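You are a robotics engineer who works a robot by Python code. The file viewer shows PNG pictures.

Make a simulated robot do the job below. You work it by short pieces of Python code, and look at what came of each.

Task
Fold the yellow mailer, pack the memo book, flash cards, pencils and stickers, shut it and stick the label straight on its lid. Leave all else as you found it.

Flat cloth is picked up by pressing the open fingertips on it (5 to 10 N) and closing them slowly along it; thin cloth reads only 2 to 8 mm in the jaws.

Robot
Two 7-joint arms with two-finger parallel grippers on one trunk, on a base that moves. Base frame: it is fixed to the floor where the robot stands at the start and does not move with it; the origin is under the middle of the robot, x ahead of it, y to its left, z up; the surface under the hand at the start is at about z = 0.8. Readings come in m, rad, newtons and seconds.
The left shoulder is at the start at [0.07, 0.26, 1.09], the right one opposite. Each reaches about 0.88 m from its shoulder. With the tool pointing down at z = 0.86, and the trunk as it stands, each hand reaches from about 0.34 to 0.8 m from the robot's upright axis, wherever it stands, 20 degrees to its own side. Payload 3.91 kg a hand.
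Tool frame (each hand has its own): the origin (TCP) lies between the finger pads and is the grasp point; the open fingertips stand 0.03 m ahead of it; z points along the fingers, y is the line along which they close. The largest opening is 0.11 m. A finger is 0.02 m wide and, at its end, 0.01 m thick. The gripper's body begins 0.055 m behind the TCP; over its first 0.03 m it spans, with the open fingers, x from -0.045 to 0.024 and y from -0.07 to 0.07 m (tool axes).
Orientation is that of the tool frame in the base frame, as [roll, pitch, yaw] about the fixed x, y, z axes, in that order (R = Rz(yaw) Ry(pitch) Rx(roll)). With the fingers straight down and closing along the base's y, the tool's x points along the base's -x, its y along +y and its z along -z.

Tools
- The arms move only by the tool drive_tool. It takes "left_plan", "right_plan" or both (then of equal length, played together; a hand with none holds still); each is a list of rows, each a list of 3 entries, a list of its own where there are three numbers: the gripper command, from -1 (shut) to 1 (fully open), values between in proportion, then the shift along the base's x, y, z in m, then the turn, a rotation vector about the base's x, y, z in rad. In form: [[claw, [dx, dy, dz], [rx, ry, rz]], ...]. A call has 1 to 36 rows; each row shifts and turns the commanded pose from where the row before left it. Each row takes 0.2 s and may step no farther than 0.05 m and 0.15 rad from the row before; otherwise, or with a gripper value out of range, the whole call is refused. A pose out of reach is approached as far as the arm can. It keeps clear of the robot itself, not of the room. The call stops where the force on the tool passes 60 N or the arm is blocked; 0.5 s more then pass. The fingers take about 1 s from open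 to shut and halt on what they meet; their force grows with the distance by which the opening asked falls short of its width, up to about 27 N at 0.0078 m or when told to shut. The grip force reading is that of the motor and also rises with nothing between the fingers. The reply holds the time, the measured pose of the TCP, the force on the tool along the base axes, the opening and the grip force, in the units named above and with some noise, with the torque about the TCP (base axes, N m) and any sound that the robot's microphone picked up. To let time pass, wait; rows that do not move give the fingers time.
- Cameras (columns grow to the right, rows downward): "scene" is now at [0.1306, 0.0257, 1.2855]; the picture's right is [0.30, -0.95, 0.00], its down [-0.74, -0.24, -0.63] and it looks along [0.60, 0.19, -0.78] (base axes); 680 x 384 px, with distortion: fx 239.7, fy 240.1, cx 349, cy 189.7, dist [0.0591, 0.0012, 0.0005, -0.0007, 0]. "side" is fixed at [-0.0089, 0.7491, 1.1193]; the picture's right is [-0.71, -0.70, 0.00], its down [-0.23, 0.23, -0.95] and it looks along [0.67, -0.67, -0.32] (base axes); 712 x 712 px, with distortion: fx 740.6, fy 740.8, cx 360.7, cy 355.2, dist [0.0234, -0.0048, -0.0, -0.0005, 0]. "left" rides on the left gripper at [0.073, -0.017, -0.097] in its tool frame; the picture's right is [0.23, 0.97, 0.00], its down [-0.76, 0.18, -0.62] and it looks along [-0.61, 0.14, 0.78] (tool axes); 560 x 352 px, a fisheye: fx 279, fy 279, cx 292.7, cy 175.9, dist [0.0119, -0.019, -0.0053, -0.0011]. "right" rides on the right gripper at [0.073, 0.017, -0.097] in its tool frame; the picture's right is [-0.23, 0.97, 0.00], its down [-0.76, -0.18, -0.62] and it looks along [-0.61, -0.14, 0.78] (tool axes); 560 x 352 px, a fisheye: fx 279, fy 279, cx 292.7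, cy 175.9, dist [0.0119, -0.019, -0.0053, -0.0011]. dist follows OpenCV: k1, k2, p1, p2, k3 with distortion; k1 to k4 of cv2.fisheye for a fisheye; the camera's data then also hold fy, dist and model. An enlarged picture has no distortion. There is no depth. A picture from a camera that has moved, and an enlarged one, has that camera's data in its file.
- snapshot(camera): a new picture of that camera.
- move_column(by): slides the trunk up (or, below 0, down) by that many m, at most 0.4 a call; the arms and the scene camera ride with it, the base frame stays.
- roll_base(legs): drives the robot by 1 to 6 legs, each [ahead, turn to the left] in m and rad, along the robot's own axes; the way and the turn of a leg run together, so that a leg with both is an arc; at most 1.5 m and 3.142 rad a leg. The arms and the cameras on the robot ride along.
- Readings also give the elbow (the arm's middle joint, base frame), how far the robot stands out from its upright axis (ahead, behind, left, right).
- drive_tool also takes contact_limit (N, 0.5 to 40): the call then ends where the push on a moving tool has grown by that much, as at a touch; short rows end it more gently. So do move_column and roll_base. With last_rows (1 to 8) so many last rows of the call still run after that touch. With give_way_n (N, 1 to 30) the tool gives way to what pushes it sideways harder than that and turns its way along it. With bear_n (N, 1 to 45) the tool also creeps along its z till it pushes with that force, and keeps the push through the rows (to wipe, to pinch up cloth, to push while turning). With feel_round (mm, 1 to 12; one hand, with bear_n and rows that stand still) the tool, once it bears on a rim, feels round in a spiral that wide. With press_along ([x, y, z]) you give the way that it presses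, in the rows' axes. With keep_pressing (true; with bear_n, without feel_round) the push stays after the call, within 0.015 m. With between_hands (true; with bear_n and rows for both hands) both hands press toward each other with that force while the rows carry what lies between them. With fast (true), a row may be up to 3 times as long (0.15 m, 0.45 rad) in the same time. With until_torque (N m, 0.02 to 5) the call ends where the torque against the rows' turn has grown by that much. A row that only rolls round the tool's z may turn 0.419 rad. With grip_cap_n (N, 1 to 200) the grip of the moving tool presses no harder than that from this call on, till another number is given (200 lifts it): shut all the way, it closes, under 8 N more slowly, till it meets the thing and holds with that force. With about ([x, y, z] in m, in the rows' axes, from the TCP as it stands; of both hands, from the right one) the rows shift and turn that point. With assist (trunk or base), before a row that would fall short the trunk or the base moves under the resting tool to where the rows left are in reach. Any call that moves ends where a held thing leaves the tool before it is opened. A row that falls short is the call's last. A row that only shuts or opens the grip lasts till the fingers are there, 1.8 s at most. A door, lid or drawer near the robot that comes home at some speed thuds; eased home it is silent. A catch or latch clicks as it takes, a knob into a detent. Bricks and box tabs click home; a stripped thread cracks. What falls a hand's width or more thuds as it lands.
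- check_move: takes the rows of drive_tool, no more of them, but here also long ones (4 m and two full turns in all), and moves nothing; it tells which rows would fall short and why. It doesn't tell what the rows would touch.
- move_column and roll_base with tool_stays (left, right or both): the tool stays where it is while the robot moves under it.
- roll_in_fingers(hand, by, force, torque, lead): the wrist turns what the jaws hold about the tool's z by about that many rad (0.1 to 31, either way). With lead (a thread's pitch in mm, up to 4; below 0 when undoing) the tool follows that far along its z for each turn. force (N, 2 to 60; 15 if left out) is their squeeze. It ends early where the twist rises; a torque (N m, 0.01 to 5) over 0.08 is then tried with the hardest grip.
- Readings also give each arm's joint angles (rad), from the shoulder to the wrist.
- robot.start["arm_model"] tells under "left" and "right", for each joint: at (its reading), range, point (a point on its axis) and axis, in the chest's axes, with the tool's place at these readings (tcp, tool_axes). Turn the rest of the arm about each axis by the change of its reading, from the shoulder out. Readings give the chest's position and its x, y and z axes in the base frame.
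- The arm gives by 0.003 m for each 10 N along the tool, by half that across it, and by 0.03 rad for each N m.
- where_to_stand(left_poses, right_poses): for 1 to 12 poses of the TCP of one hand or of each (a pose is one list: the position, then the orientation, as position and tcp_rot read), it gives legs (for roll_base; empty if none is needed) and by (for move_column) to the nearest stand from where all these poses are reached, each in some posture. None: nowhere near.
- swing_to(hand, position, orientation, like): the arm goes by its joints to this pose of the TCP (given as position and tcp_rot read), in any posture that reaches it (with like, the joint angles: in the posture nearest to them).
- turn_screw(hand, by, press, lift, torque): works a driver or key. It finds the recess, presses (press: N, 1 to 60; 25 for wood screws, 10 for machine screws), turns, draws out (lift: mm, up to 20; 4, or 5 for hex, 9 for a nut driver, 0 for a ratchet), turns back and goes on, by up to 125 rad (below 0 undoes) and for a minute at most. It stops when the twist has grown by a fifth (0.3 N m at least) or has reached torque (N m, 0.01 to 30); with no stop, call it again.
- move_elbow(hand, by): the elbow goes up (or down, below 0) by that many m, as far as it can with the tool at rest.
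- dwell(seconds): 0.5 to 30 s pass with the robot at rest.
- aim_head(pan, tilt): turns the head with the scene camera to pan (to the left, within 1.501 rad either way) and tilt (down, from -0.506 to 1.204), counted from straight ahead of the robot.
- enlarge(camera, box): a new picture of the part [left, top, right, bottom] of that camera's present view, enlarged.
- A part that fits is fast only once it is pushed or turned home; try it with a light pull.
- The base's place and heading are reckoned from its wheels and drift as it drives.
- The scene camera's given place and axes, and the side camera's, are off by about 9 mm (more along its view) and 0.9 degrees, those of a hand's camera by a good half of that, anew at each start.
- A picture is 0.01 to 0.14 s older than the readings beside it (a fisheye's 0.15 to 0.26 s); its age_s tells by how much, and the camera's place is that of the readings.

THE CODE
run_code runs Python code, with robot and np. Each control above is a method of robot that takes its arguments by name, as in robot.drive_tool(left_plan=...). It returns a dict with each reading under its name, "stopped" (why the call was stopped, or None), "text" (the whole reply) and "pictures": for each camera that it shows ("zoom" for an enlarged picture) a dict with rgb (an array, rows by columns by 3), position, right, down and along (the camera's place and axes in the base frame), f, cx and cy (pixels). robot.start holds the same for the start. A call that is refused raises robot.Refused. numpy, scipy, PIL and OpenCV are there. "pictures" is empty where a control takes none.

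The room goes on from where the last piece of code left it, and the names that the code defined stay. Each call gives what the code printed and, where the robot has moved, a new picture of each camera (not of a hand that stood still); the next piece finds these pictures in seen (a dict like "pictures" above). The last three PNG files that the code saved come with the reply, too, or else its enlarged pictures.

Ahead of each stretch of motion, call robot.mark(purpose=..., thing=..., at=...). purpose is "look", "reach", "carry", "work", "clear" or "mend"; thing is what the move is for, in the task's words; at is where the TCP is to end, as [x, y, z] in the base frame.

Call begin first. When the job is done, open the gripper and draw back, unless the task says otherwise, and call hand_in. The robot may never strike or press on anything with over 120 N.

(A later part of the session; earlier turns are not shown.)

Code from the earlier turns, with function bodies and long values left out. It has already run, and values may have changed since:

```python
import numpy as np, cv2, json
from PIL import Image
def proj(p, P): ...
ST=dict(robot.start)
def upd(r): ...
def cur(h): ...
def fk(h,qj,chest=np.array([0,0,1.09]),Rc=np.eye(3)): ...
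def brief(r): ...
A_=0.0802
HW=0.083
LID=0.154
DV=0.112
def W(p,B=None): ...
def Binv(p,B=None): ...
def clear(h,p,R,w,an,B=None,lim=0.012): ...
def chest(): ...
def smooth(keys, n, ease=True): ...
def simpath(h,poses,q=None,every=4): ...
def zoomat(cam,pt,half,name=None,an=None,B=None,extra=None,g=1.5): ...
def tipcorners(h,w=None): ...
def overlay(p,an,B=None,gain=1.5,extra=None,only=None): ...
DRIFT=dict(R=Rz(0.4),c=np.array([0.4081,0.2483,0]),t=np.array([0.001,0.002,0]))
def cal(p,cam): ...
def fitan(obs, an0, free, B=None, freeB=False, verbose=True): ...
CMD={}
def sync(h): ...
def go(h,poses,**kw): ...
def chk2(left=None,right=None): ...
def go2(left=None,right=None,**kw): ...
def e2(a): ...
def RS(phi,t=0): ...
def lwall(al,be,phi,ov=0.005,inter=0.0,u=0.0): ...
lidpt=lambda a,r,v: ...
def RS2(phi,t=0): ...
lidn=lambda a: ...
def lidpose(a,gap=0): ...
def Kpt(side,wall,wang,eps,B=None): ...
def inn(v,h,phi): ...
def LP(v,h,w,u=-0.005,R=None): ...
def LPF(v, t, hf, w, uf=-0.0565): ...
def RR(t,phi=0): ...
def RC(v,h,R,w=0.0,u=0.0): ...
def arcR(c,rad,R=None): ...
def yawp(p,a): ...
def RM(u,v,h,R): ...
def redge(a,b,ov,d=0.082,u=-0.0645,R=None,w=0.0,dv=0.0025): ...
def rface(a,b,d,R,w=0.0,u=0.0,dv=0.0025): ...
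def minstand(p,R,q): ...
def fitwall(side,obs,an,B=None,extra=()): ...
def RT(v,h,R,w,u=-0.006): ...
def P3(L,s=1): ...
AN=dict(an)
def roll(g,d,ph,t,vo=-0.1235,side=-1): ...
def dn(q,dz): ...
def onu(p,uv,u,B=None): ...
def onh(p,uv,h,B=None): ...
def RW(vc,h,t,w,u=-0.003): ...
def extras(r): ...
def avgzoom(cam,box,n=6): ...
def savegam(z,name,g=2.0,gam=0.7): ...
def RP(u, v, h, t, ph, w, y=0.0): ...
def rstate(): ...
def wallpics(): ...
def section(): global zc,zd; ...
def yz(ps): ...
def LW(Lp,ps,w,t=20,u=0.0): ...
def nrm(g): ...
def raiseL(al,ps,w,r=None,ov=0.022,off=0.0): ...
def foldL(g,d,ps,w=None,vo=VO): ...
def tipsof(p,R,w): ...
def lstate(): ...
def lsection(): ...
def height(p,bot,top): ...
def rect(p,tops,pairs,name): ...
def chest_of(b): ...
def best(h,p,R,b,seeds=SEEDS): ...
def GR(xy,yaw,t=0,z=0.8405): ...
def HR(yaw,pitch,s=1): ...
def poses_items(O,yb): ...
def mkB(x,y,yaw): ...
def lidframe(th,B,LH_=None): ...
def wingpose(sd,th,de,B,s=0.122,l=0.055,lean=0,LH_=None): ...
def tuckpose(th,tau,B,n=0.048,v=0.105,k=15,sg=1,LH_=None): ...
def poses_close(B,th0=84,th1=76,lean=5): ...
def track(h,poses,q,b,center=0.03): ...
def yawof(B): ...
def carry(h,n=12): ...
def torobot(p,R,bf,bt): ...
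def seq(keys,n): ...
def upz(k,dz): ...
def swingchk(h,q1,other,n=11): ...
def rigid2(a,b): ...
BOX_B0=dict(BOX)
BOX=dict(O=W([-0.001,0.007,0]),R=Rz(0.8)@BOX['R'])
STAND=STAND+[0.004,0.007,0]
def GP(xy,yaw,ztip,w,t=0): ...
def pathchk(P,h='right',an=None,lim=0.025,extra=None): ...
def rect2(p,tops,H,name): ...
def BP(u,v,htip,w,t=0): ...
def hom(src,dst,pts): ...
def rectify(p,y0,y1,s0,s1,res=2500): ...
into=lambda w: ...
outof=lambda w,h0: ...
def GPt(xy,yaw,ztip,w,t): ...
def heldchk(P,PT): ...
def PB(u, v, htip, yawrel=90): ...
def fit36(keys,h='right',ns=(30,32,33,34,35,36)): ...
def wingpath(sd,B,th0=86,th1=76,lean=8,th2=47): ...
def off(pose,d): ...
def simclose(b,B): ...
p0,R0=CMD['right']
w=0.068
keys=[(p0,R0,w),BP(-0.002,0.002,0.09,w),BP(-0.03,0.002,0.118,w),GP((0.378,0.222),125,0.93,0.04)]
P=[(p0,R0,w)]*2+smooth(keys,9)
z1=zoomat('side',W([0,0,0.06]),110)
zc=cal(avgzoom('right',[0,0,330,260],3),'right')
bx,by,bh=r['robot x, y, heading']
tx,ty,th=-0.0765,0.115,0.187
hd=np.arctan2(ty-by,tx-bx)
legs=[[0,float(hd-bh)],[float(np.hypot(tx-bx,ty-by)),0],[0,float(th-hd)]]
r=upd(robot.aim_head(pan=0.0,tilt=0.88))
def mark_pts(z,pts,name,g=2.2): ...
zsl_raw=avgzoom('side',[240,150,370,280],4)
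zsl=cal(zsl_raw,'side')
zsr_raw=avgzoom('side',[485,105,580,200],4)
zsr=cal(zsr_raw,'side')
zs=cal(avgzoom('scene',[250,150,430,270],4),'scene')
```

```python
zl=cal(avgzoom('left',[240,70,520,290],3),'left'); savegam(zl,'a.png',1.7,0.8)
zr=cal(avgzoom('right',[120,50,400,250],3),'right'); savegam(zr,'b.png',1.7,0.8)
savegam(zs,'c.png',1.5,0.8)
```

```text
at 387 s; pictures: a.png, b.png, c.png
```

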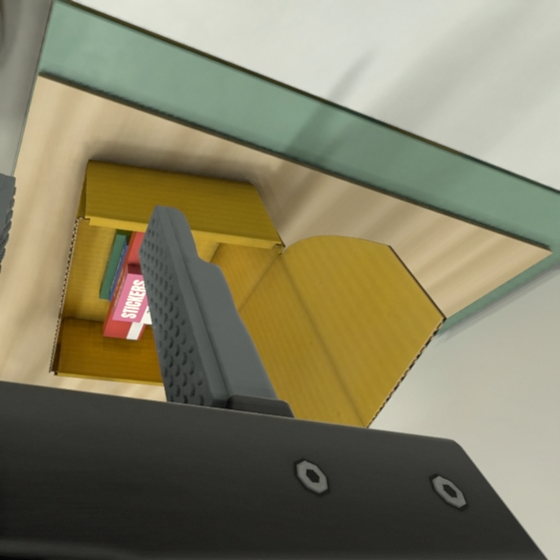

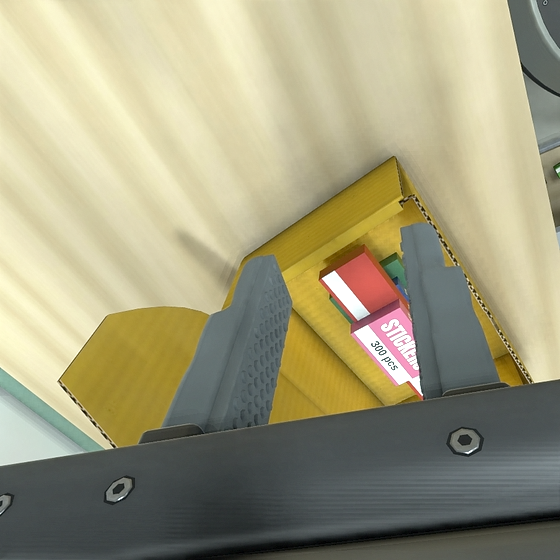

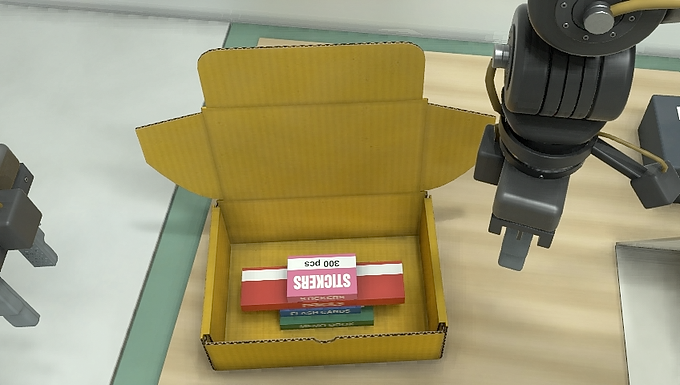

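```python
u1=A_+HW; u2=u1+LID
oh=[(zl,'base',(-0.0802,0.1225,-0.002),(89,159)),(zl,'base',(0.0802,0.1225,-0.002),(251,182)),(zl,'dL',(u1+.123,.186),(445,319)),(zl,'dL',(u1+.066,.186),(390,246)),(zl,'F',(-A_-HW,-0.12),(50,373)),(zl,'F',(-A_-HW,0.12),(79,218)),
    (zr,'base',(-0.0802,-0.1225,-0.002),(394,155)),(zr,'dR',(u1+.123,-.186),(58,381)),(zr,'dR',(u1+.066,-.186),(107,314)),(zr,'F',(-A_-HW,-0.12),(412,194))]
os_=[(zs,'dL',(u1+.123,.186),(136,128)),(zs,'dL',(u1+.066,.186),(146,162)),(zs,'dR',(u1+.123,-.186),(495,117)),(zs,'lid',(u2,DV),(203,108)),(zs,'lid',(u2,-DV),(428,100)),(zs,'F',(-A_-HW,0.12),(205,343)),(zs,'F',(-A_-HW,-0.12),(446,330)),(zs,'base',(-0.0815,0.121,-0.002),(213,370)),(zs,'base',(-0.0815,-0.121,-0.002),(441,358))]
an1,Bh=fitan(oh,AN,['F','lid','dL','dR'],BOX,True); print(Bh['O'].round(4),yawof(Bh))
an2,Bs=fitan(os_,AN,['F','lid'],BOX,True); print(Bs['O'].round(4),yawof(Bs))
an3,Ba=fitan(oh+os_,AN,['F','lid','dL','dR'],BOX,True); print(Ba['O'].round(4),yawof(Ba))
for nm,o in(('left',oh[:6]),('right',oh[6:])):
    a,B=fitan(o,AN,[],BOX,True); print(nm,B['O'].round(4),yawof(B))
```

```text
{'F': 85.9, 'lid': 9.2, 'dL': -16.3, 'dR': -9.9} [ -0.  -12.5  -1.7] res [3.7 0.9 1.5 2.  4.3 2.8 1.4 3.1 4.1 2.7]
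[0.4778 0.2223 0.8112] 9.125238336053622
{'F': 83.8, 'lid': 2.8} [  7.2 -15.8  -1.5] res [1.  0.7 1.8 0.8 0.1 0.4 1.7 3.7 3.3]
[0.485  0.2189 0.8112] 9.2647040951086
{'F': 84.7, 'lid': 1.3, 'dL': -5.8, 'dR': 2.2} [  3.4 -14.6  -1.6] res [0.2 2.5 2.1 2.3 2.8 0.7 5.7 6.7 6.8 5.  2.5 1.3 3.3 1.8 1.9 2.5 4.1 4.  6. ]
[0.4812 0.2201 0.8112] 9.221564741305956
{} [  3.4 -15.3  -1.6] res [0.8 2.6 0.1 2.9 2.4 0.5]
left [0.4812 0.2195 0.8112] 9.239300632094075
{} [ -4.6 -10.9  -0.4] res [0.2 1.2 0.5 0.3]
right [0.4732 0.2239 0.8112] 10.430260441394076
at 387 s; pictures: none, as the robot has not moved
```

```python
BOX=mkB(0.479,0.221,9.5); STAND=STAND-[0.006,0.014,0]
DRIFT_B0=dict(DRIFT)
def redrift(Bnew):
    dR=Bnew['R']@BOX_B0['R'].T; D=DRIFT_B0
    c_new=dR@(D['c']+D['t']-BOX_B0['O'])+Bnew['O']
    return dict(R=dR@D['R'],c=D['c'],t=c_new-D['c'])
DRIFT=redrift(BOX)
print(proj(cal(zsl_raw,'side'),tipcorners('left')).round(0).tolist(),'obs 0:(177,471) 2:(287,429) 4:(462,514) 7:(635,476)')
print(proj(cal(zsr_raw,'side'),tipcorners('right')).round(0).tolist(),'obs 2:(392,489) 1:(541,484) 4:(281,461) 6:(185,469) 7:(140,462)')
b=tuple(ST['robot x, y, heading'])+(ST['chest position'][2],); simclose(b,BOX)
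z1=zoomat('side',W([0.04,0,0.14]),170,'a.png',an=AN)
```

```text
[[154.0, 473.0], [96.0, 464.0], [269.0, 428.0], [211.0, 420.0], [433.0, 515.0], [500.0, 525.0], [546.0, 466.0], [613.0, 475.0]] obs 0:(177,471) 2:(287,429) 4:(462,514) 7:(635,476)
[[464.0, 466.0], [518.0, 471.0], [364.0, 474.0], [417.0, 479.0], [264.0, 447.0], [216.0, 442.0], [165.0, 454.0], [117.0, 449.0]] obs 2:(392,489) 1:(541,484) 4:(281,461) 6:(185,469) 7:(140,462)
(-0.0743, 0.1121, 0.114, 1.4268)
  L wing [0.156 1.    0.   ]
  L to tuck [0.    1.    1.266] [ 1.52 -0.08 -2.57  2.25 -1.47 -2.01  3.  ] [0.34 0.37 1.38]
  L tuck [0.    1.    1.963] [ 1.2   0.01 -2.57  2.07 -1.47 -2.01  0.4 ] [0.31 0.4  1.26]
  R wing [0.176 0.151 0.   ]
  R press [0.278 0.145 0.   ] [ 0.92  0.2  -1.57  1.47 -0.72 -0.88  1.85] [ 0.33 -0.15  1.2 ]
at 387 s; pictures: a.png
```

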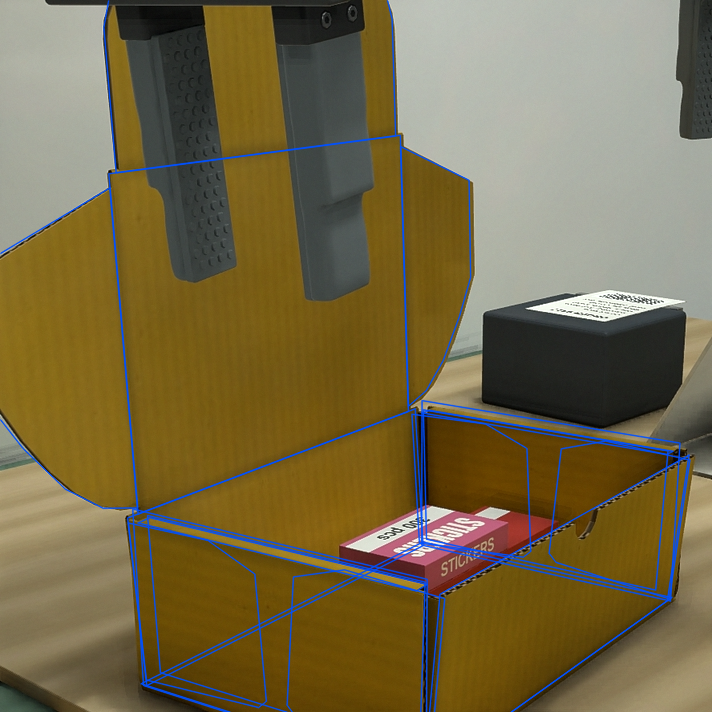

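```python
BOX=mkB(0.481,0.2225,9.5); DRIFT=redrift(BOX); STAND=STAND+[0.002,0.002,0]
LEAN=10
def WP(sd,th,de,w,s=0.122,l=0.055): return wingpose(sd,th,de,BOX,s=s,l=l,lean=LEAN)+(w,)
def back(pose,d,w=None): return (pose[0]-d*pose[1][:,2],pose[1],pose[2] if w is None else w)
gL=WP(1,92,-4,0.04); gR=WP(-1,92,-2,0.04)
sync('left'); sync('right')
PL=smooth([(*cur('left'),0.045),(back(gL,0.062)[0]-0.06*BOX['R'][:,0]+0.01*BOX['R'][:,1],gL[1],0.045),back(gL,0.055,0.045)],10)
PR=smooth([(*cur('right'),0.04),(back(gR,0.064)[0]-0.06*BOX['R'][:,0]-0.01*BOX['R'][:,1],gR[1],0.045),back(gR,0.055,0.045)],10)
pathchk(PL+[gL],'left'); pathchk(PR+[gR],'right')
FL_=[WP(1,92-15*k,-4+102*k,0) for k in np.linspace(0,1,13)[1:]]; FR_=[WP(-1,92-15*k,-2+100*k,0) for k in np.linspace(0,1,13)[1:]]
DL_=[WP(1,77-32*k,98,0) for k in np.linspace(0,1,7)[1:]]; DR_=[WP(-1,77-32*k,98,0) for k in np.linspace(0,1,7)[1:]]
print(chk2(left=PL[1::2]+[gL]+FL_+DL_,right=PR[1::2]+[gR]+FR_+DR_))
simpath('left',PL+[gL]+FL_+DL_,every=6); simpath('right',PR+[gR]+FR_+DR_,every=6)
```

```text
arm-stand,hand-stand,joint margin,err [0.561 0.482 0.319 0.   ] q [ 1.43  0.25 -1.98  0.81 -1.07  0.37  0.64] elb [0.33 0.49 1.36] {'f+:dL': (20, 10), 'f-:dL': (19, 10)}
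arm-stand,hand-stand,joint margin,err [0.208 0.108 0.264 0.   ] q [ 1.43 -0.06 -2.22  0.52 -0.99  0.61  0.71] elb [ 0.39 -0.05  1.35] {'f-:dR': (21, 8), 'f+:dR': (18, 10)}
every row is in reach
5 e 0.000 [ 1.55  0.54 -1.87  1.43 -1.15  0.15  0.9 ] elb [0.29 0.59 1.41] wr [0.47 0.45 1.26] 
11 e 0.000 [ 1.41  0.34 -1.87  0.98 -1.08  0.2   0.82] elb [0.32 0.52 1.36] wr [0.53 0.43 1.2 ] 
17 e 0.000 [ 1.27  0.5  -1.63  1.53 -1.12 -0.43  1.94] elb [0.28 0.57 1.32] wr [0.43 0.38 1.19] 
23 e 0.000 [ 1.12  0.39 -1.55  1.65 -1.26 -0.9   2.88] elb [0.28 0.53 1.27] wr [0.37 0.31 1.16] 
28 e 0.000 [ 1.19  0.29 -2.34  1.74 -0.13 -1.42  2.59] elb [0.29 0.51 1.27] wr [0.27 0.29 1.05] 
5 e 0.000 [ 1.6   0.29 -1.97  1.34 -1.08  0.22  1.06] elb [ 0.41 -0.17  1.42] wr [0.54 0.01 1.27] stand 0.22
11 e 0.000 [ 1.41  0.06 -1.94  0.72 -1.08  0.3   0.8 ] elb [ 0.4  -0.09  1.36] wr [0.59 0.04 1.2 ] stand 0.24
17 e 0.000 [ 1.27  0.27 -1.61  1.35 -1.14 -0.42  1.9 ] elb [ 0.39 -0.17  1.31] wr [0.48 0.06 1.19] stand 0.21
23 e 0.000 [ 1.1   0.19 -1.52  1.48 -1.24 -0.91  2.76] elb [ 0.37 -0.14  1.26] wr [0.4  0.11 1.16] stand 0.19
28 e 0.000 [ 1.14  0.16 -2.22  1.62 -0.19 -1.36  2.51] elb [ 0.37 -0.13  1.25] wr [0.31 0.09 1.05] stand 0.16
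at 387 s; pictures: scene, side
```

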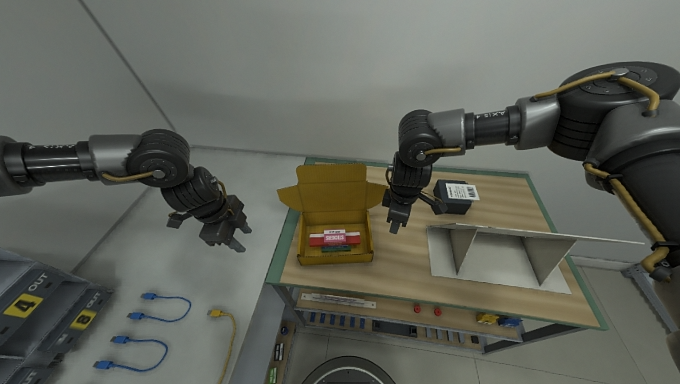

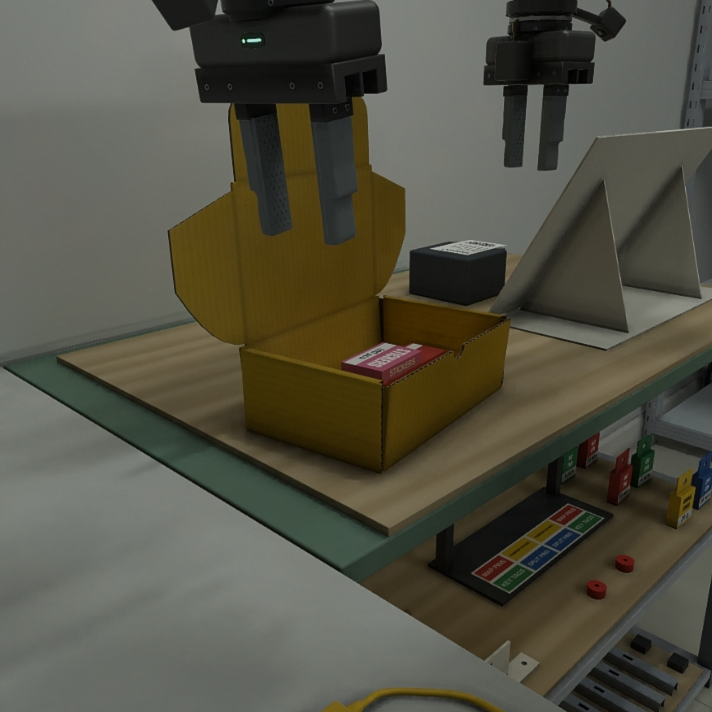

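```python
robot.mark(purpose='reach',thing='yellow mailer lid',at=[float(a) for a in gR[0]])
r=go2(left=PL,right=PR); print(extras(r))
zl=cal(avgzoom('left',[170,40,430,260],3),'left'); Image.fromarray(overlay(zl,AN,BOX,1.7)).save('a.png')
zr=cal(avgzoom('right',[150,30,410,250],3),'right'); Image.fromarray(overlay(zr,AN,BOX,1.7)).save('b.png')
zs=zoomat('scene',W([0.09,0,0.2]),85,'c.png',an=AN)
```

```text
stopped: None
left [0.5474 0.4114 1.0701] err mm [ 0.2 -1.   1.5] rot err [ 0.2 -0.1 -0.3] open 0.0445 gf 0.0
right [0.6043 0.0643 1.0677] err mm [ 1.1  0.3 -1. ] rot err [0.2 0.2 0.2] open 0.0449 gf 0.1
   left F [-0.4, -0.4, -0.7] T [-0.01, 0.02, 0.0] q [ 1.53  0.3  -1.95  0.92 -1.15  0.36  0.66] elb [0.32 0.51 1.4 ] 
   right F [-0.2, 0.4, 0.8] T [0.0, 0.0, -0.01] q [ 1.54  0.01 -2.16  0.67 -1.05  0.59  0.73] elb [ 0.4  -0.07  1.4 ] 
[('stopped', None), ('clock', 389.7), ("left joints allow a turn about the tool's z of", [4.014, -2.618]), ('ok', True)]
at 390 s; pictures: scene, right, left, side, a.png, b.png, c.png
```

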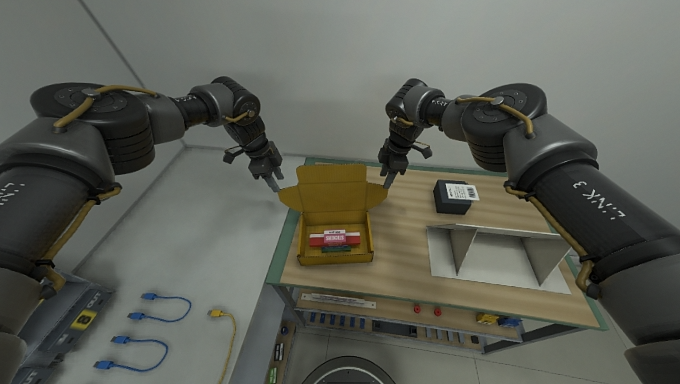

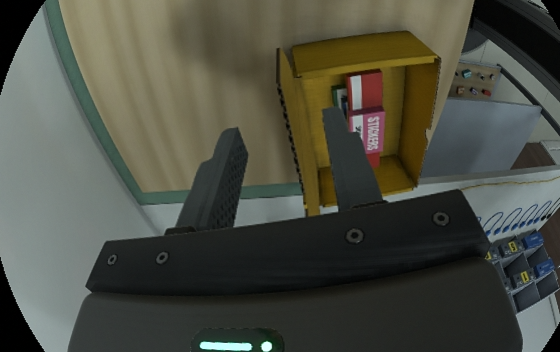

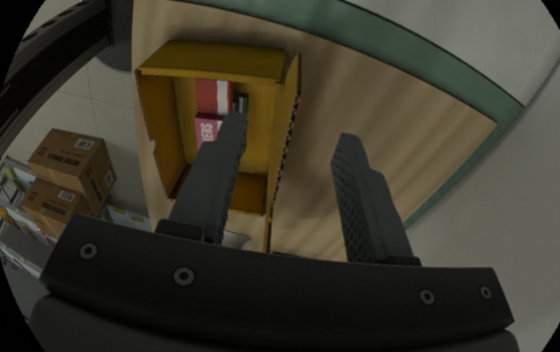

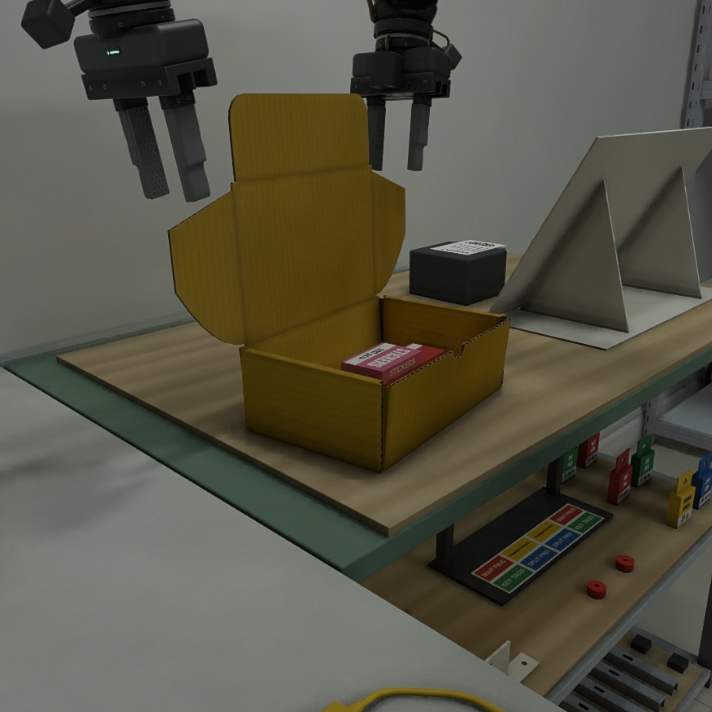

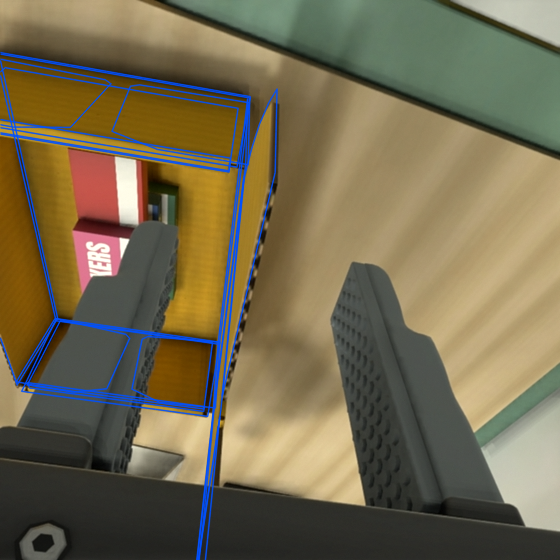

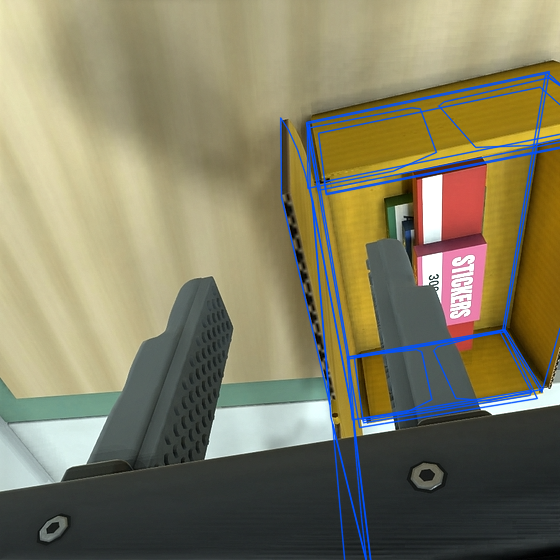

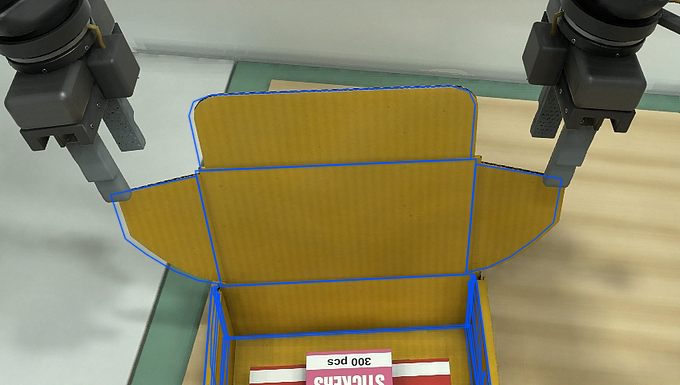

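```python
gL=WP(1,92,-4,0.0); gR=WP(-1,92,-1,0.0)
PL=[back(gL,0.04,0.04),back(gL,0.02,0.032),back(gL,0.006,0.022),back(gL,0,0.012),gL,gL]
PR=[back(gR,0.04,0.04),back(gR,0.02,0.032),back(gR,0.006,0.022),back(gR,0,0.012),gR,gR]
r=go2(left=PL,right=PR,grip_cap_n=11); print(extras(r))
z1=zoomat('side',W([0.06,0,0.17]),190,'a.png',an=AN)
```

```text
stopped: None
left [0.5466 0.4032 1.0158] err mm [0.3 0.6 1.3] rot err [ 0.1 -0.   0. ] open 0.0026 gf 11.3
right [0.599  0.0737 1.0122] err mm [ 0.5  0.8 -2.4] rot err [0.3 0.2 0.1] open 0.0026 gf 11.1
   left F [-0.22, -0.26, 0.49] T [0.03, 0.04, -0.04] q [ 1.43  0.25 -1.98  0.8  -1.08  0.36  0.62] elb [0.33 0.49 1.36] 
   right F [-0.37, -0.29, 0.64] T [-0.02, 0.03, -0.01] q [ 1.43 -0.05 -2.25  0.54 -0.95  0.62  0.76] elb [ 0.39 -0.05  1.36] 
[('stopped', None), ('clock', 393.4), ("left joints allow a turn about the tool's z of", [4.014, -2.793]), ('ok', True)]
at 393 s; pictures: scene, right, left, side, a.png
```

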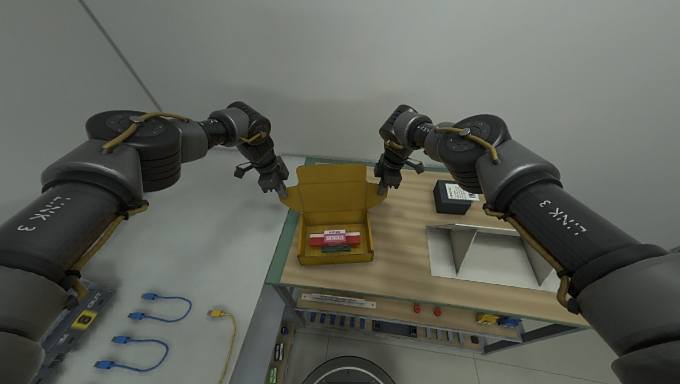

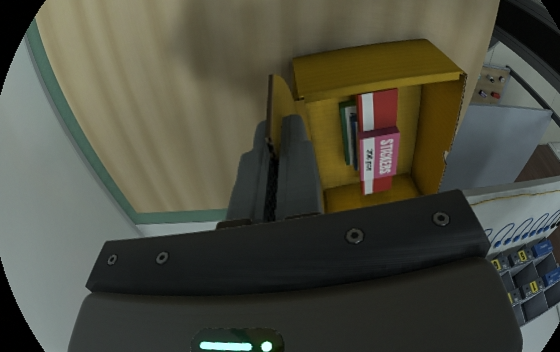

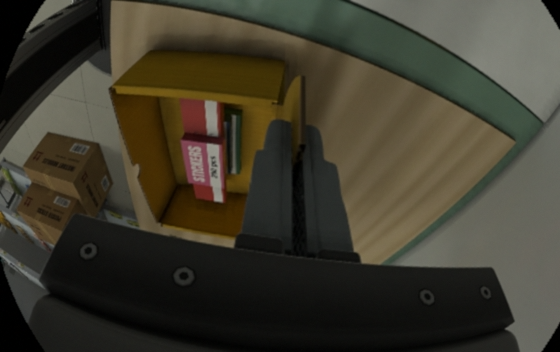

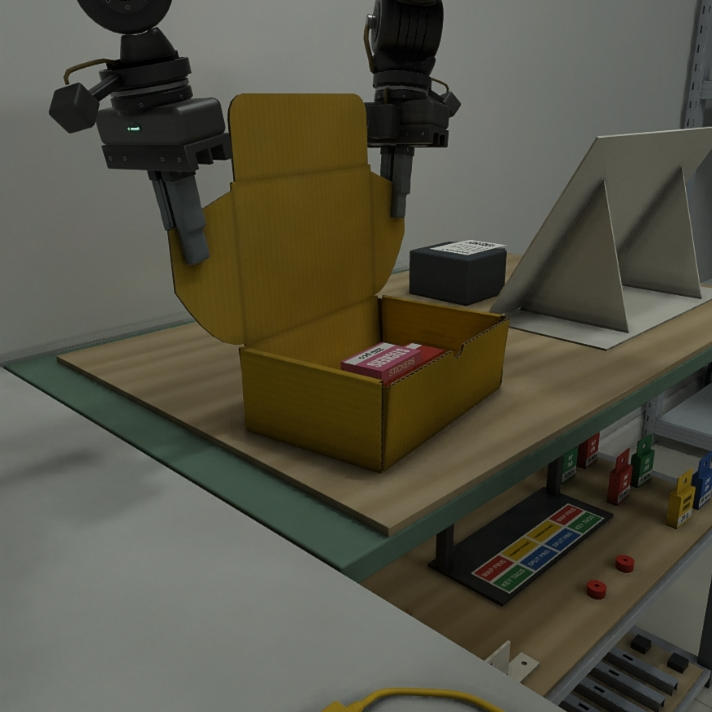

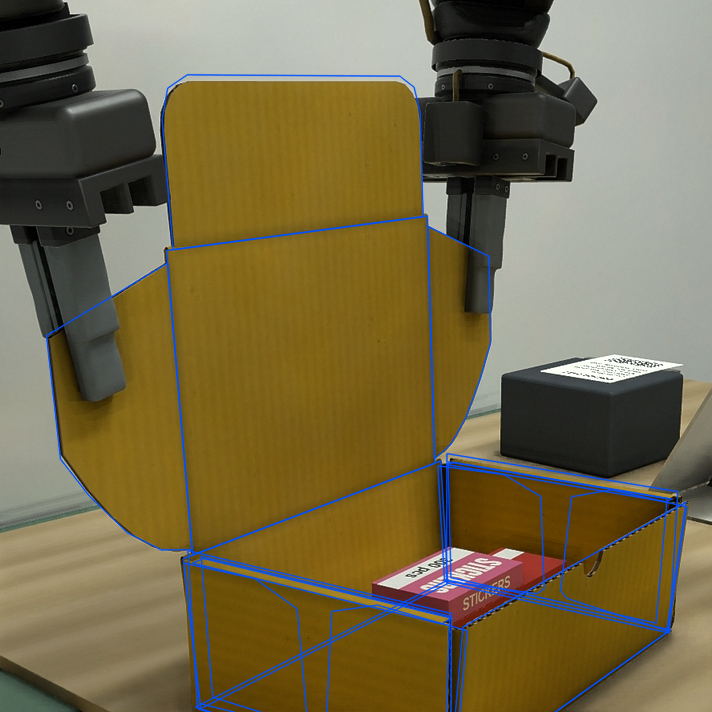

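```python
ks=np.linspace(0,1,17)[1:]; ks=0.5*ks+0.5*(0.5-0.5*np.cos(np.pi*ks))
FL_=[WP(1,92-15*k**1.4,-4+102*k,0) for k in ks]; FR_=[WP(-1,92-15*k**1.4,-1+99*k,0) for k in ks]
print(chk2(left=FL_,right=FR_))
robot.mark(purpose='work',thing='yellow mailer lid',at=[float(a) for a in FR_[-1][0]])
r=go2(left=FL_,right=FR_); print(extras(r))
an=dict(AN,lid=17,dL=98,dR=98)
z1=zoomat('side',W([0.04,0,0.14]),170,'a.png',an=an)
zl=cal(avgzoom('left',[200,40,400,220],3),'left'); savegam(zl,'b.png',2.0,0.75)
zr=cal(avgzoom('right',[170,30,370,210],3),'right'); savegam(zr,'c.png',2.0,0.75)
```

```text
every row is in reach
stopped: None
left [0.4699 0.3249 1.0002] err mm [ 0.7 -1.4  0.9] rot err [0.1 0.  0. ] open 0.0026 gf 12.0
right [0.5045 0.1205 0.9995] err mm [0.9 0.  0.2] rot err [-0.2 -0.1 -0.4] open 0.0026 gf 11.6
   left F [-1.8, 1.8, 3.4] T [-0.03, 0.01, 0.04] q [ 1.2   0.37 -1.6   1.59 -1.28 -0.73  2.89] elb [0.29 0.53 1.29] 
   right F [-0.2, -3.6, 0.0] T [0.06, 0.11, -0.05] q [ 1.22  0.15 -1.64  1.4  -1.23 -0.7   2.81] elb [ 0.39 -0.12  1.29] 
[('stopped', None), ('clock', 397.1), ("left joints allow a turn about the tool's z of", [6.283, -0.175]), ('ok', True)]
at 397 s; pictures: scene, right, left, side, a.png, b.png, c.png
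```

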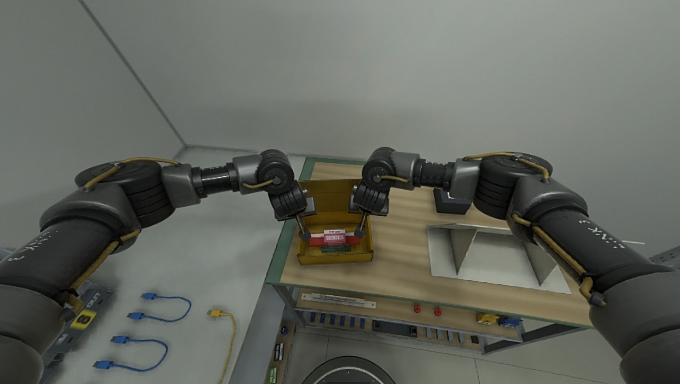

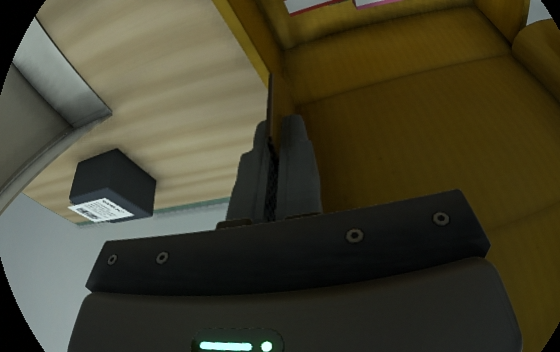

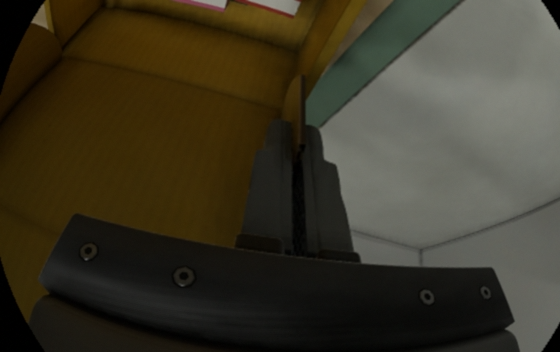

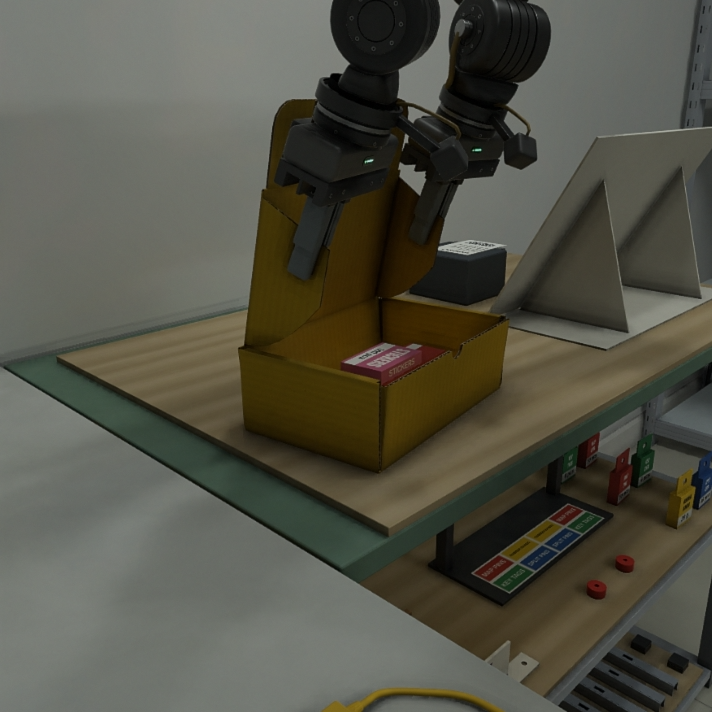

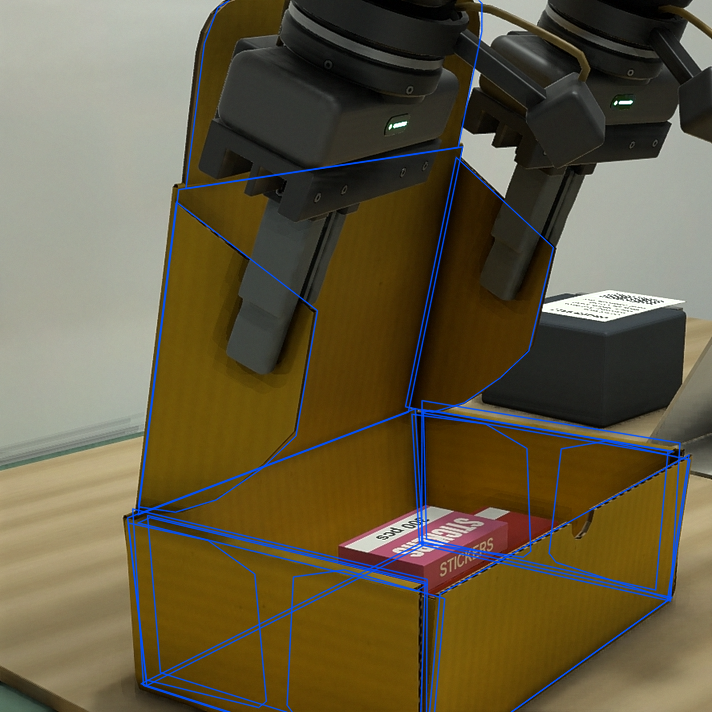

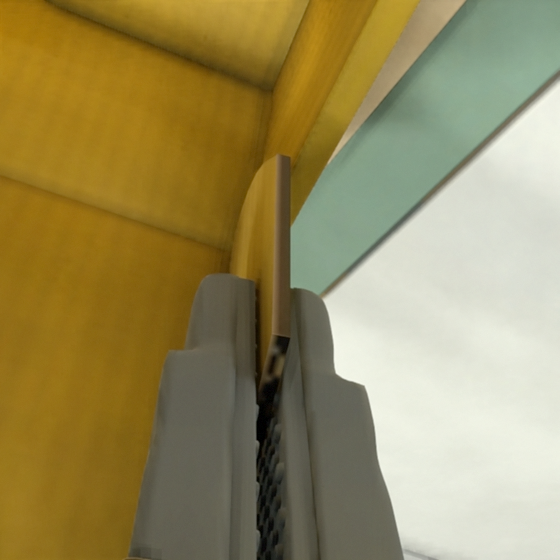

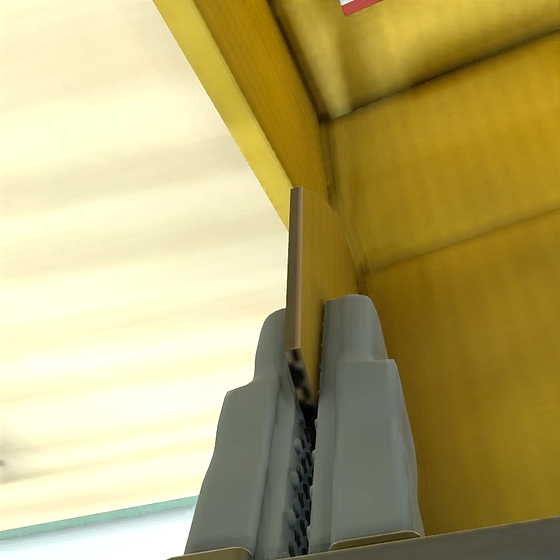

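```python
ks=np.linspace(0,1,11)[1:]; ks=0.5*ks+0.5*(0.5-0.5*np.cos(np.pi*ks))
DL_=[WP(1,77-36*k,98-2*k,0) for k in ks]; DR_=[WP(-1,77-36*k,98-2*k,0) for k in ks]
print(chk2(left=DL_,right=DR_)); simpath('left',DL_,every=5); simpath('right',DR_,every=5)
robot.mark(purpose='work',thing='yellow mailer lid',at=[float(a) for a in DR_[-1][0]])
r=go2(left=DL_,right=DR_); print(extras(r))
an=dict(AN,lid=53,dL=96,dR=96)
z1=zoomat('side',W([0.0,0,0.12]),170,'a.png',an=an)
zl=cal(avgzoom('left',[200,20,420,220],3),'left'); savegam(zl,'b.png',2.0,0.75)
zr=cal(avgzoom('right',[150,10,370,210],3),'right'); savegam(zr,'c.png',2.0,0.75)
```

```text
every row is in reach
4 e 0.000 [ 1.02  0.45 -1.67  1.76 -0.88 -1.22  2.65] elb [0.25 0.55 1.24] wr [0.32 0.3  1.11] 
9 e 0.000 [ 1.22  0.21 -2.51  1.7   0.03 -1.47  2.59] elb [0.3  0.48 1.27] wr [0.26 0.29 1.03] 
4 e 0.000 [ 1.05  0.25 -1.69  1.61 -0.88 -1.18  2.62] elb [ 0.35 -0.16  1.24] wr [0.35 0.1  1.11] stand 0.16
9 e 0.000 [ 1.17  0.09 -2.39  1.58 -0.05 -1.4   2.51] elb [ 0.37 -0.11  1.26] wr [0.3  0.09 1.03] stand 0.16
stopped: None
left [0.4218 0.3198 0.9315] err mm [-0.3 -0.6  0. ] rot err [-0.3 -0.3  0.1] open 0.0027 gf 11.7
right [0.457  0.1113 0.9309] err mm [-0.2  0.5 -0.6] rot err [-0.  -0.3 -0.6] open 0.0026 gf 11.4
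   left F [-3.0, 2.3, 0.8] T [-0.25, -0.17, -0.12] q [ 1.22  0.19 -2.49  1.7  -0.13 -1.47  2.74] elb [0.31 0.47 1.28] 
   right F [1.2, -3.1, 1.7] T [-0.08, 0.02, -0.18] q [ 1.17  0.07 -2.37  1.58 -0.21 -1.41  2.66] elb [ 0.37 -0.11  1.26] 
[('stopped', None), ('clock', 399.5), ("left joints allow a turn about the tool's z of", [6.283, -2.967]), ('ok', True)]
at 400 s; pictures: scene, right, left, side, a.png, b.png, c.png
```

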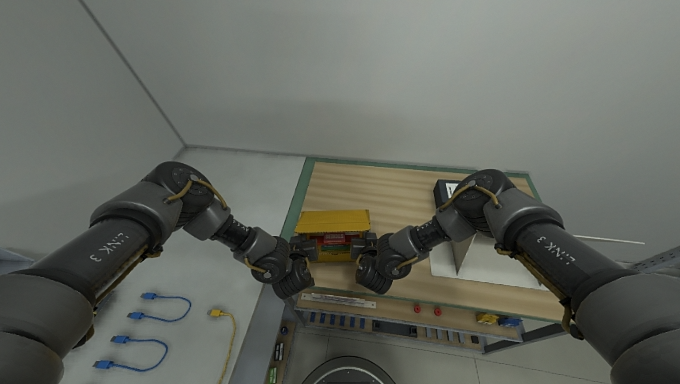

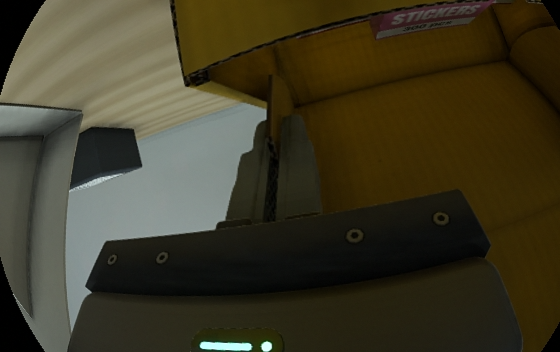

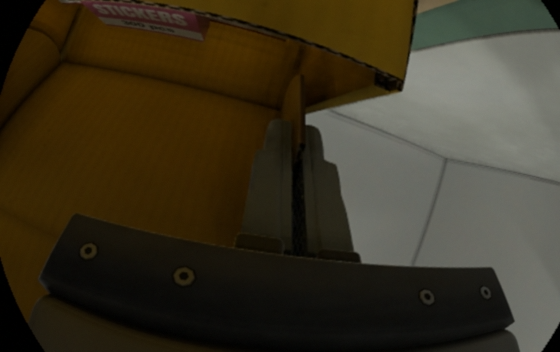

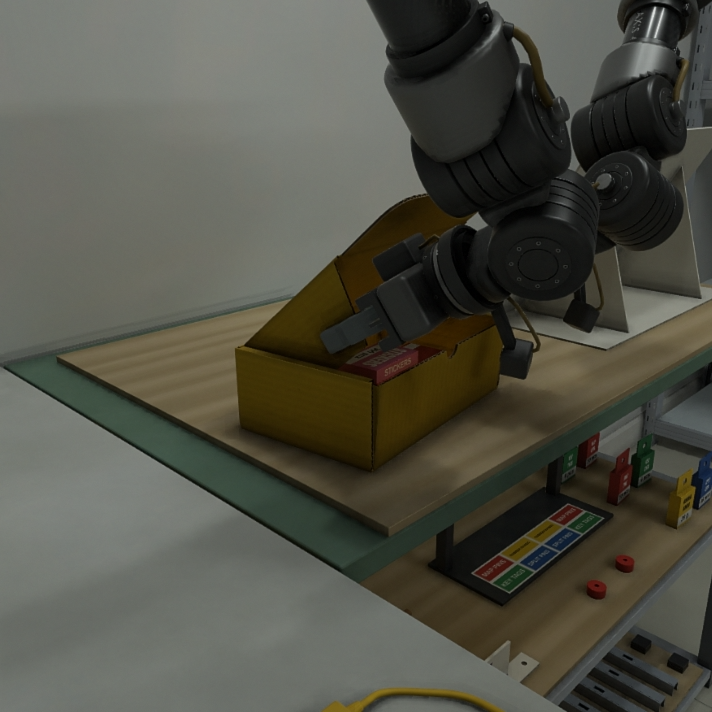

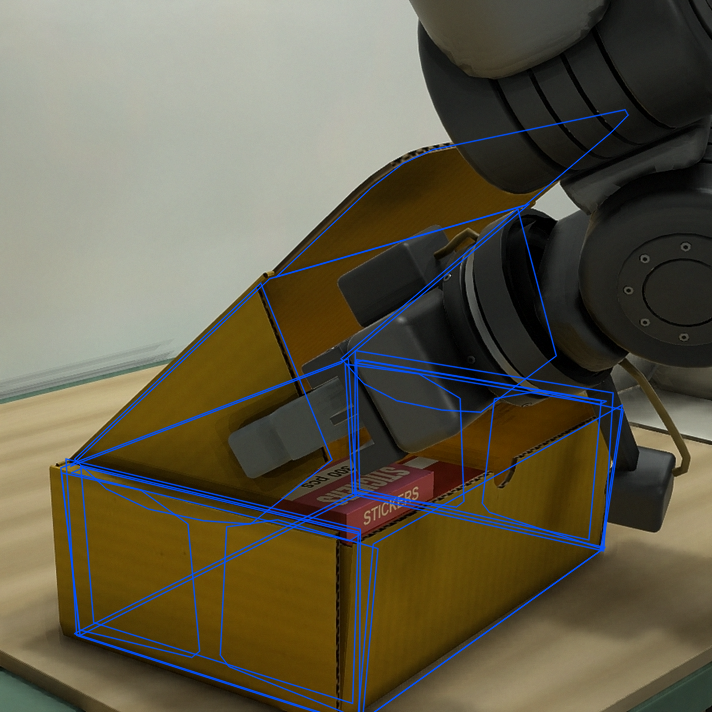

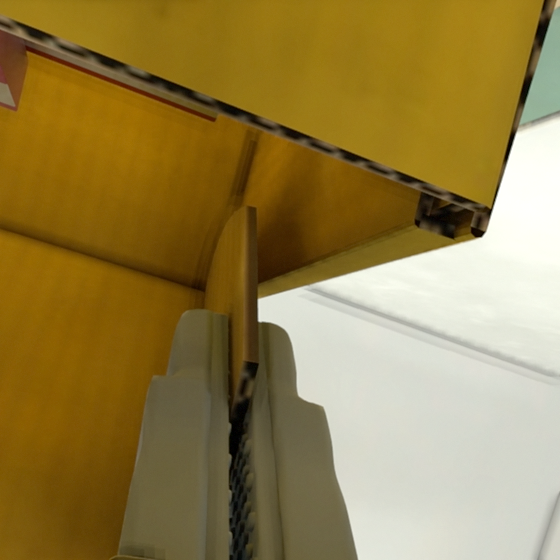

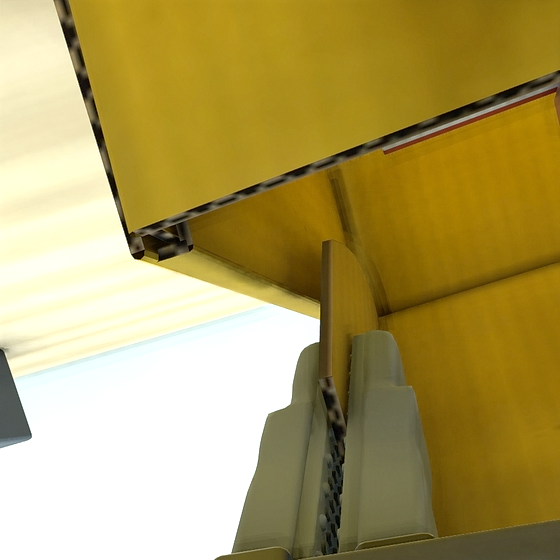

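```python
z1=zoomat('side',W([0.0,0.05,0.08]),140); savegam(z1,'a.png',1.8,0.8)
zs=zoomat('scene',W([0,0,0.12]),60); savegam(zs,'b.png',1.5,0.8)
b=tuple(ST['robot x, y, heading'])+(ST['chest position'][2],); ch,Rc=chest()
pL,RLc=cur('left'); qL=np.array(ST['left_joint angles']); o_,S,N,V=lidframe(41,BOX)
t0=tuckpose(41,0,BOX); tpre=(t0[0]-0.055*t0[1][:,2],t0[1])
o=best('left',*tpre,b,seeds=[np.array([0.87,0.47,-1.55,0.99,-0.22,1.38,-0.06]),np.array([1.2,0.6,-1.8,1.1,-0.2,1.3,0.1])]); q1=o[3]; print(q1.round(2),o[4][3].round(2),tpre[0].round(3))
wd=(pL-0.042*RLc[:,2],RLc); wd2=(pL-0.045*RLc[:,2]+0.10*V+[0,0,0.03],RLc)
w_,out=track('left',seq([(pL,RLc),wd,wd2],12),qL,b,center=0.01); q0=out[-1][0]; print(w_,q0.round(2))
an41=dict(AN,B=90,lid=49,dL=92,dR=92)
for s in np.linspace(0,1,11):
    t,Rt,pts,_=fk('left',q0+(q1-q0)*s,ch,Rc); print('%.1f'%s,Binv(t).round(3),(Rt[:,2]@BOX['R']).round(2),clear('left',t,Rt,0.03,an41,lim=0.03))
```

```text
[ 0.79  0.59 -1.54  0.88  0.01  1.51 -0.04] [0.18 0.59 1.19] [0.4   0.369 1.016]
[0.    1.    0.058] [ 1.36  0.37 -2.57  2.03 -0.39 -1.61  3.  ]
0.0 [-0.079  0.201  0.176] [ 0.85  0.07 -0.52] {}
0.1 [-0.08   0.175  0.125] [ 0.71  0.02 -0.71] {'body:tk': 24}
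0.2 [-0.083  0.143  0.088] [ 0.54 -0.09 -0.83] {'f-:F': 1, 'f-:eFL': 0, 'f-:dL': 26, 'f-:oL': 0, 'f-:sL': 2, 'f-:iL': 0}
0.3 [-0.085  0.109  0.066] [ 0.38 -0.25 -0.89] {'f+:F': 5, 'f+:eFL': 0, 'f+:dL': 28, 'f+:oL': 0, 'f+:sL': 1, 'f+:iL': 0, 'f-:F': 0, 'f-:eFL': 21, 'f-:oL': 25, 'f-:sL': 22, 'f-:iL': 23, 'body:dL': 15, 'wrist:tk': 28}
0.4 [-0.083  0.078  0.06 ] [ 0.23 -0.43 -0.87] {'f+:base': 25, 'f+:F': 0, 'f+:eFL': 1, 'f+:dL': 9, 'f+:oL': 0, 'f+:sL': 1, 'f+:iL': 1, 'f+:z': 36, 'f-:F': 0, 'body:F': 18, 'body:lid': 24, 'body:tk': 24, 'body:eFL': 20, 'body:dL': 1, 'body:oL': 16, 'body:sL': 20, 'body:iL': 21, 'wrist:tk': 14, 'wrist:dL': 29}
0.5 [-0.076  0.054  0.068] [ 0.12 -0.61 -0.78] {'f+:F': 13, 'f+:eFL': 13, 'f+:dL': 1, 'f+:oL': 10, 'f+:sL': 9, 'f+:iL': 9, 'f-:F': 0, 'body:F': 13, 'body:lid': 5, 'body:tk': 10, 'body:eFL': 8, 'body:dL': 0, 'body:oL': 3, 'body:sL': 6, 'body:iL': 7, 'wrist:lid': 14, 'wrist:tk': 7, 'wrist:dL': 10}
0.6 [-0.066  0.043  0.088] [ 0.03 -0.77 -0.63] {'f+:F': 29, 'f+:dL': 0, 'f+:oL': 27, 'f+:sL': 27, 'f+:iL': 26, 'f-:F': 0, 'body:F': 26, 'body:lid': 1, 'body:tk': 2, 'body:eFL': 16, 'body:eBL': 29, 'body:dL': 0, 'body:oL': 5, 'body:sL': 7, 'body:iL': 6, 'wrist:lid': 0, 'wrist:tk': 1, 'wrist:dL': 0}
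0.7 [-0.056  0.047  0.116] [-0.04 -0.9  -0.44] {'f+:lid': 7, 'f+:tk': 26, 'f+:dL': 1, 'f-:F': 15, 'f-:dL': 18, 'body:lid': 0, 'body:tk': 0, 'body:dL': 0, 'body:oL': 30, 'wrist:lid': 23, 'wrist:tk': 18, 'wrist:dL': 25}
0.8 [-0.048  0.069  0.147] [-0.09 -0.97 -0.23] {'f+:lid': 0, 'f+:tk': 11, 'f+:dL': 0, 'f-:lid': 28, 'f-:tk': 28, 'f-:dL': 9, 'body:lid': 5, 'body:tk': 6, 'body:dL': 7}
0.9 [-0.046  0.107  0.178] [-0.14 -0.99 -0.02] {'f+:lid': 0, 'f+:tk': 2, 'f+:dL': 2, 'f-:lid': 24, 'f-:tk': 19, 'f-:dL': 14}
1.0 [-0.053  0.159  0.205] [-0.2  -0.97  0.17] {'f+:tk': 30, 'f-:tk': 22}
at 400 s; pictures: a.png, b.png
```

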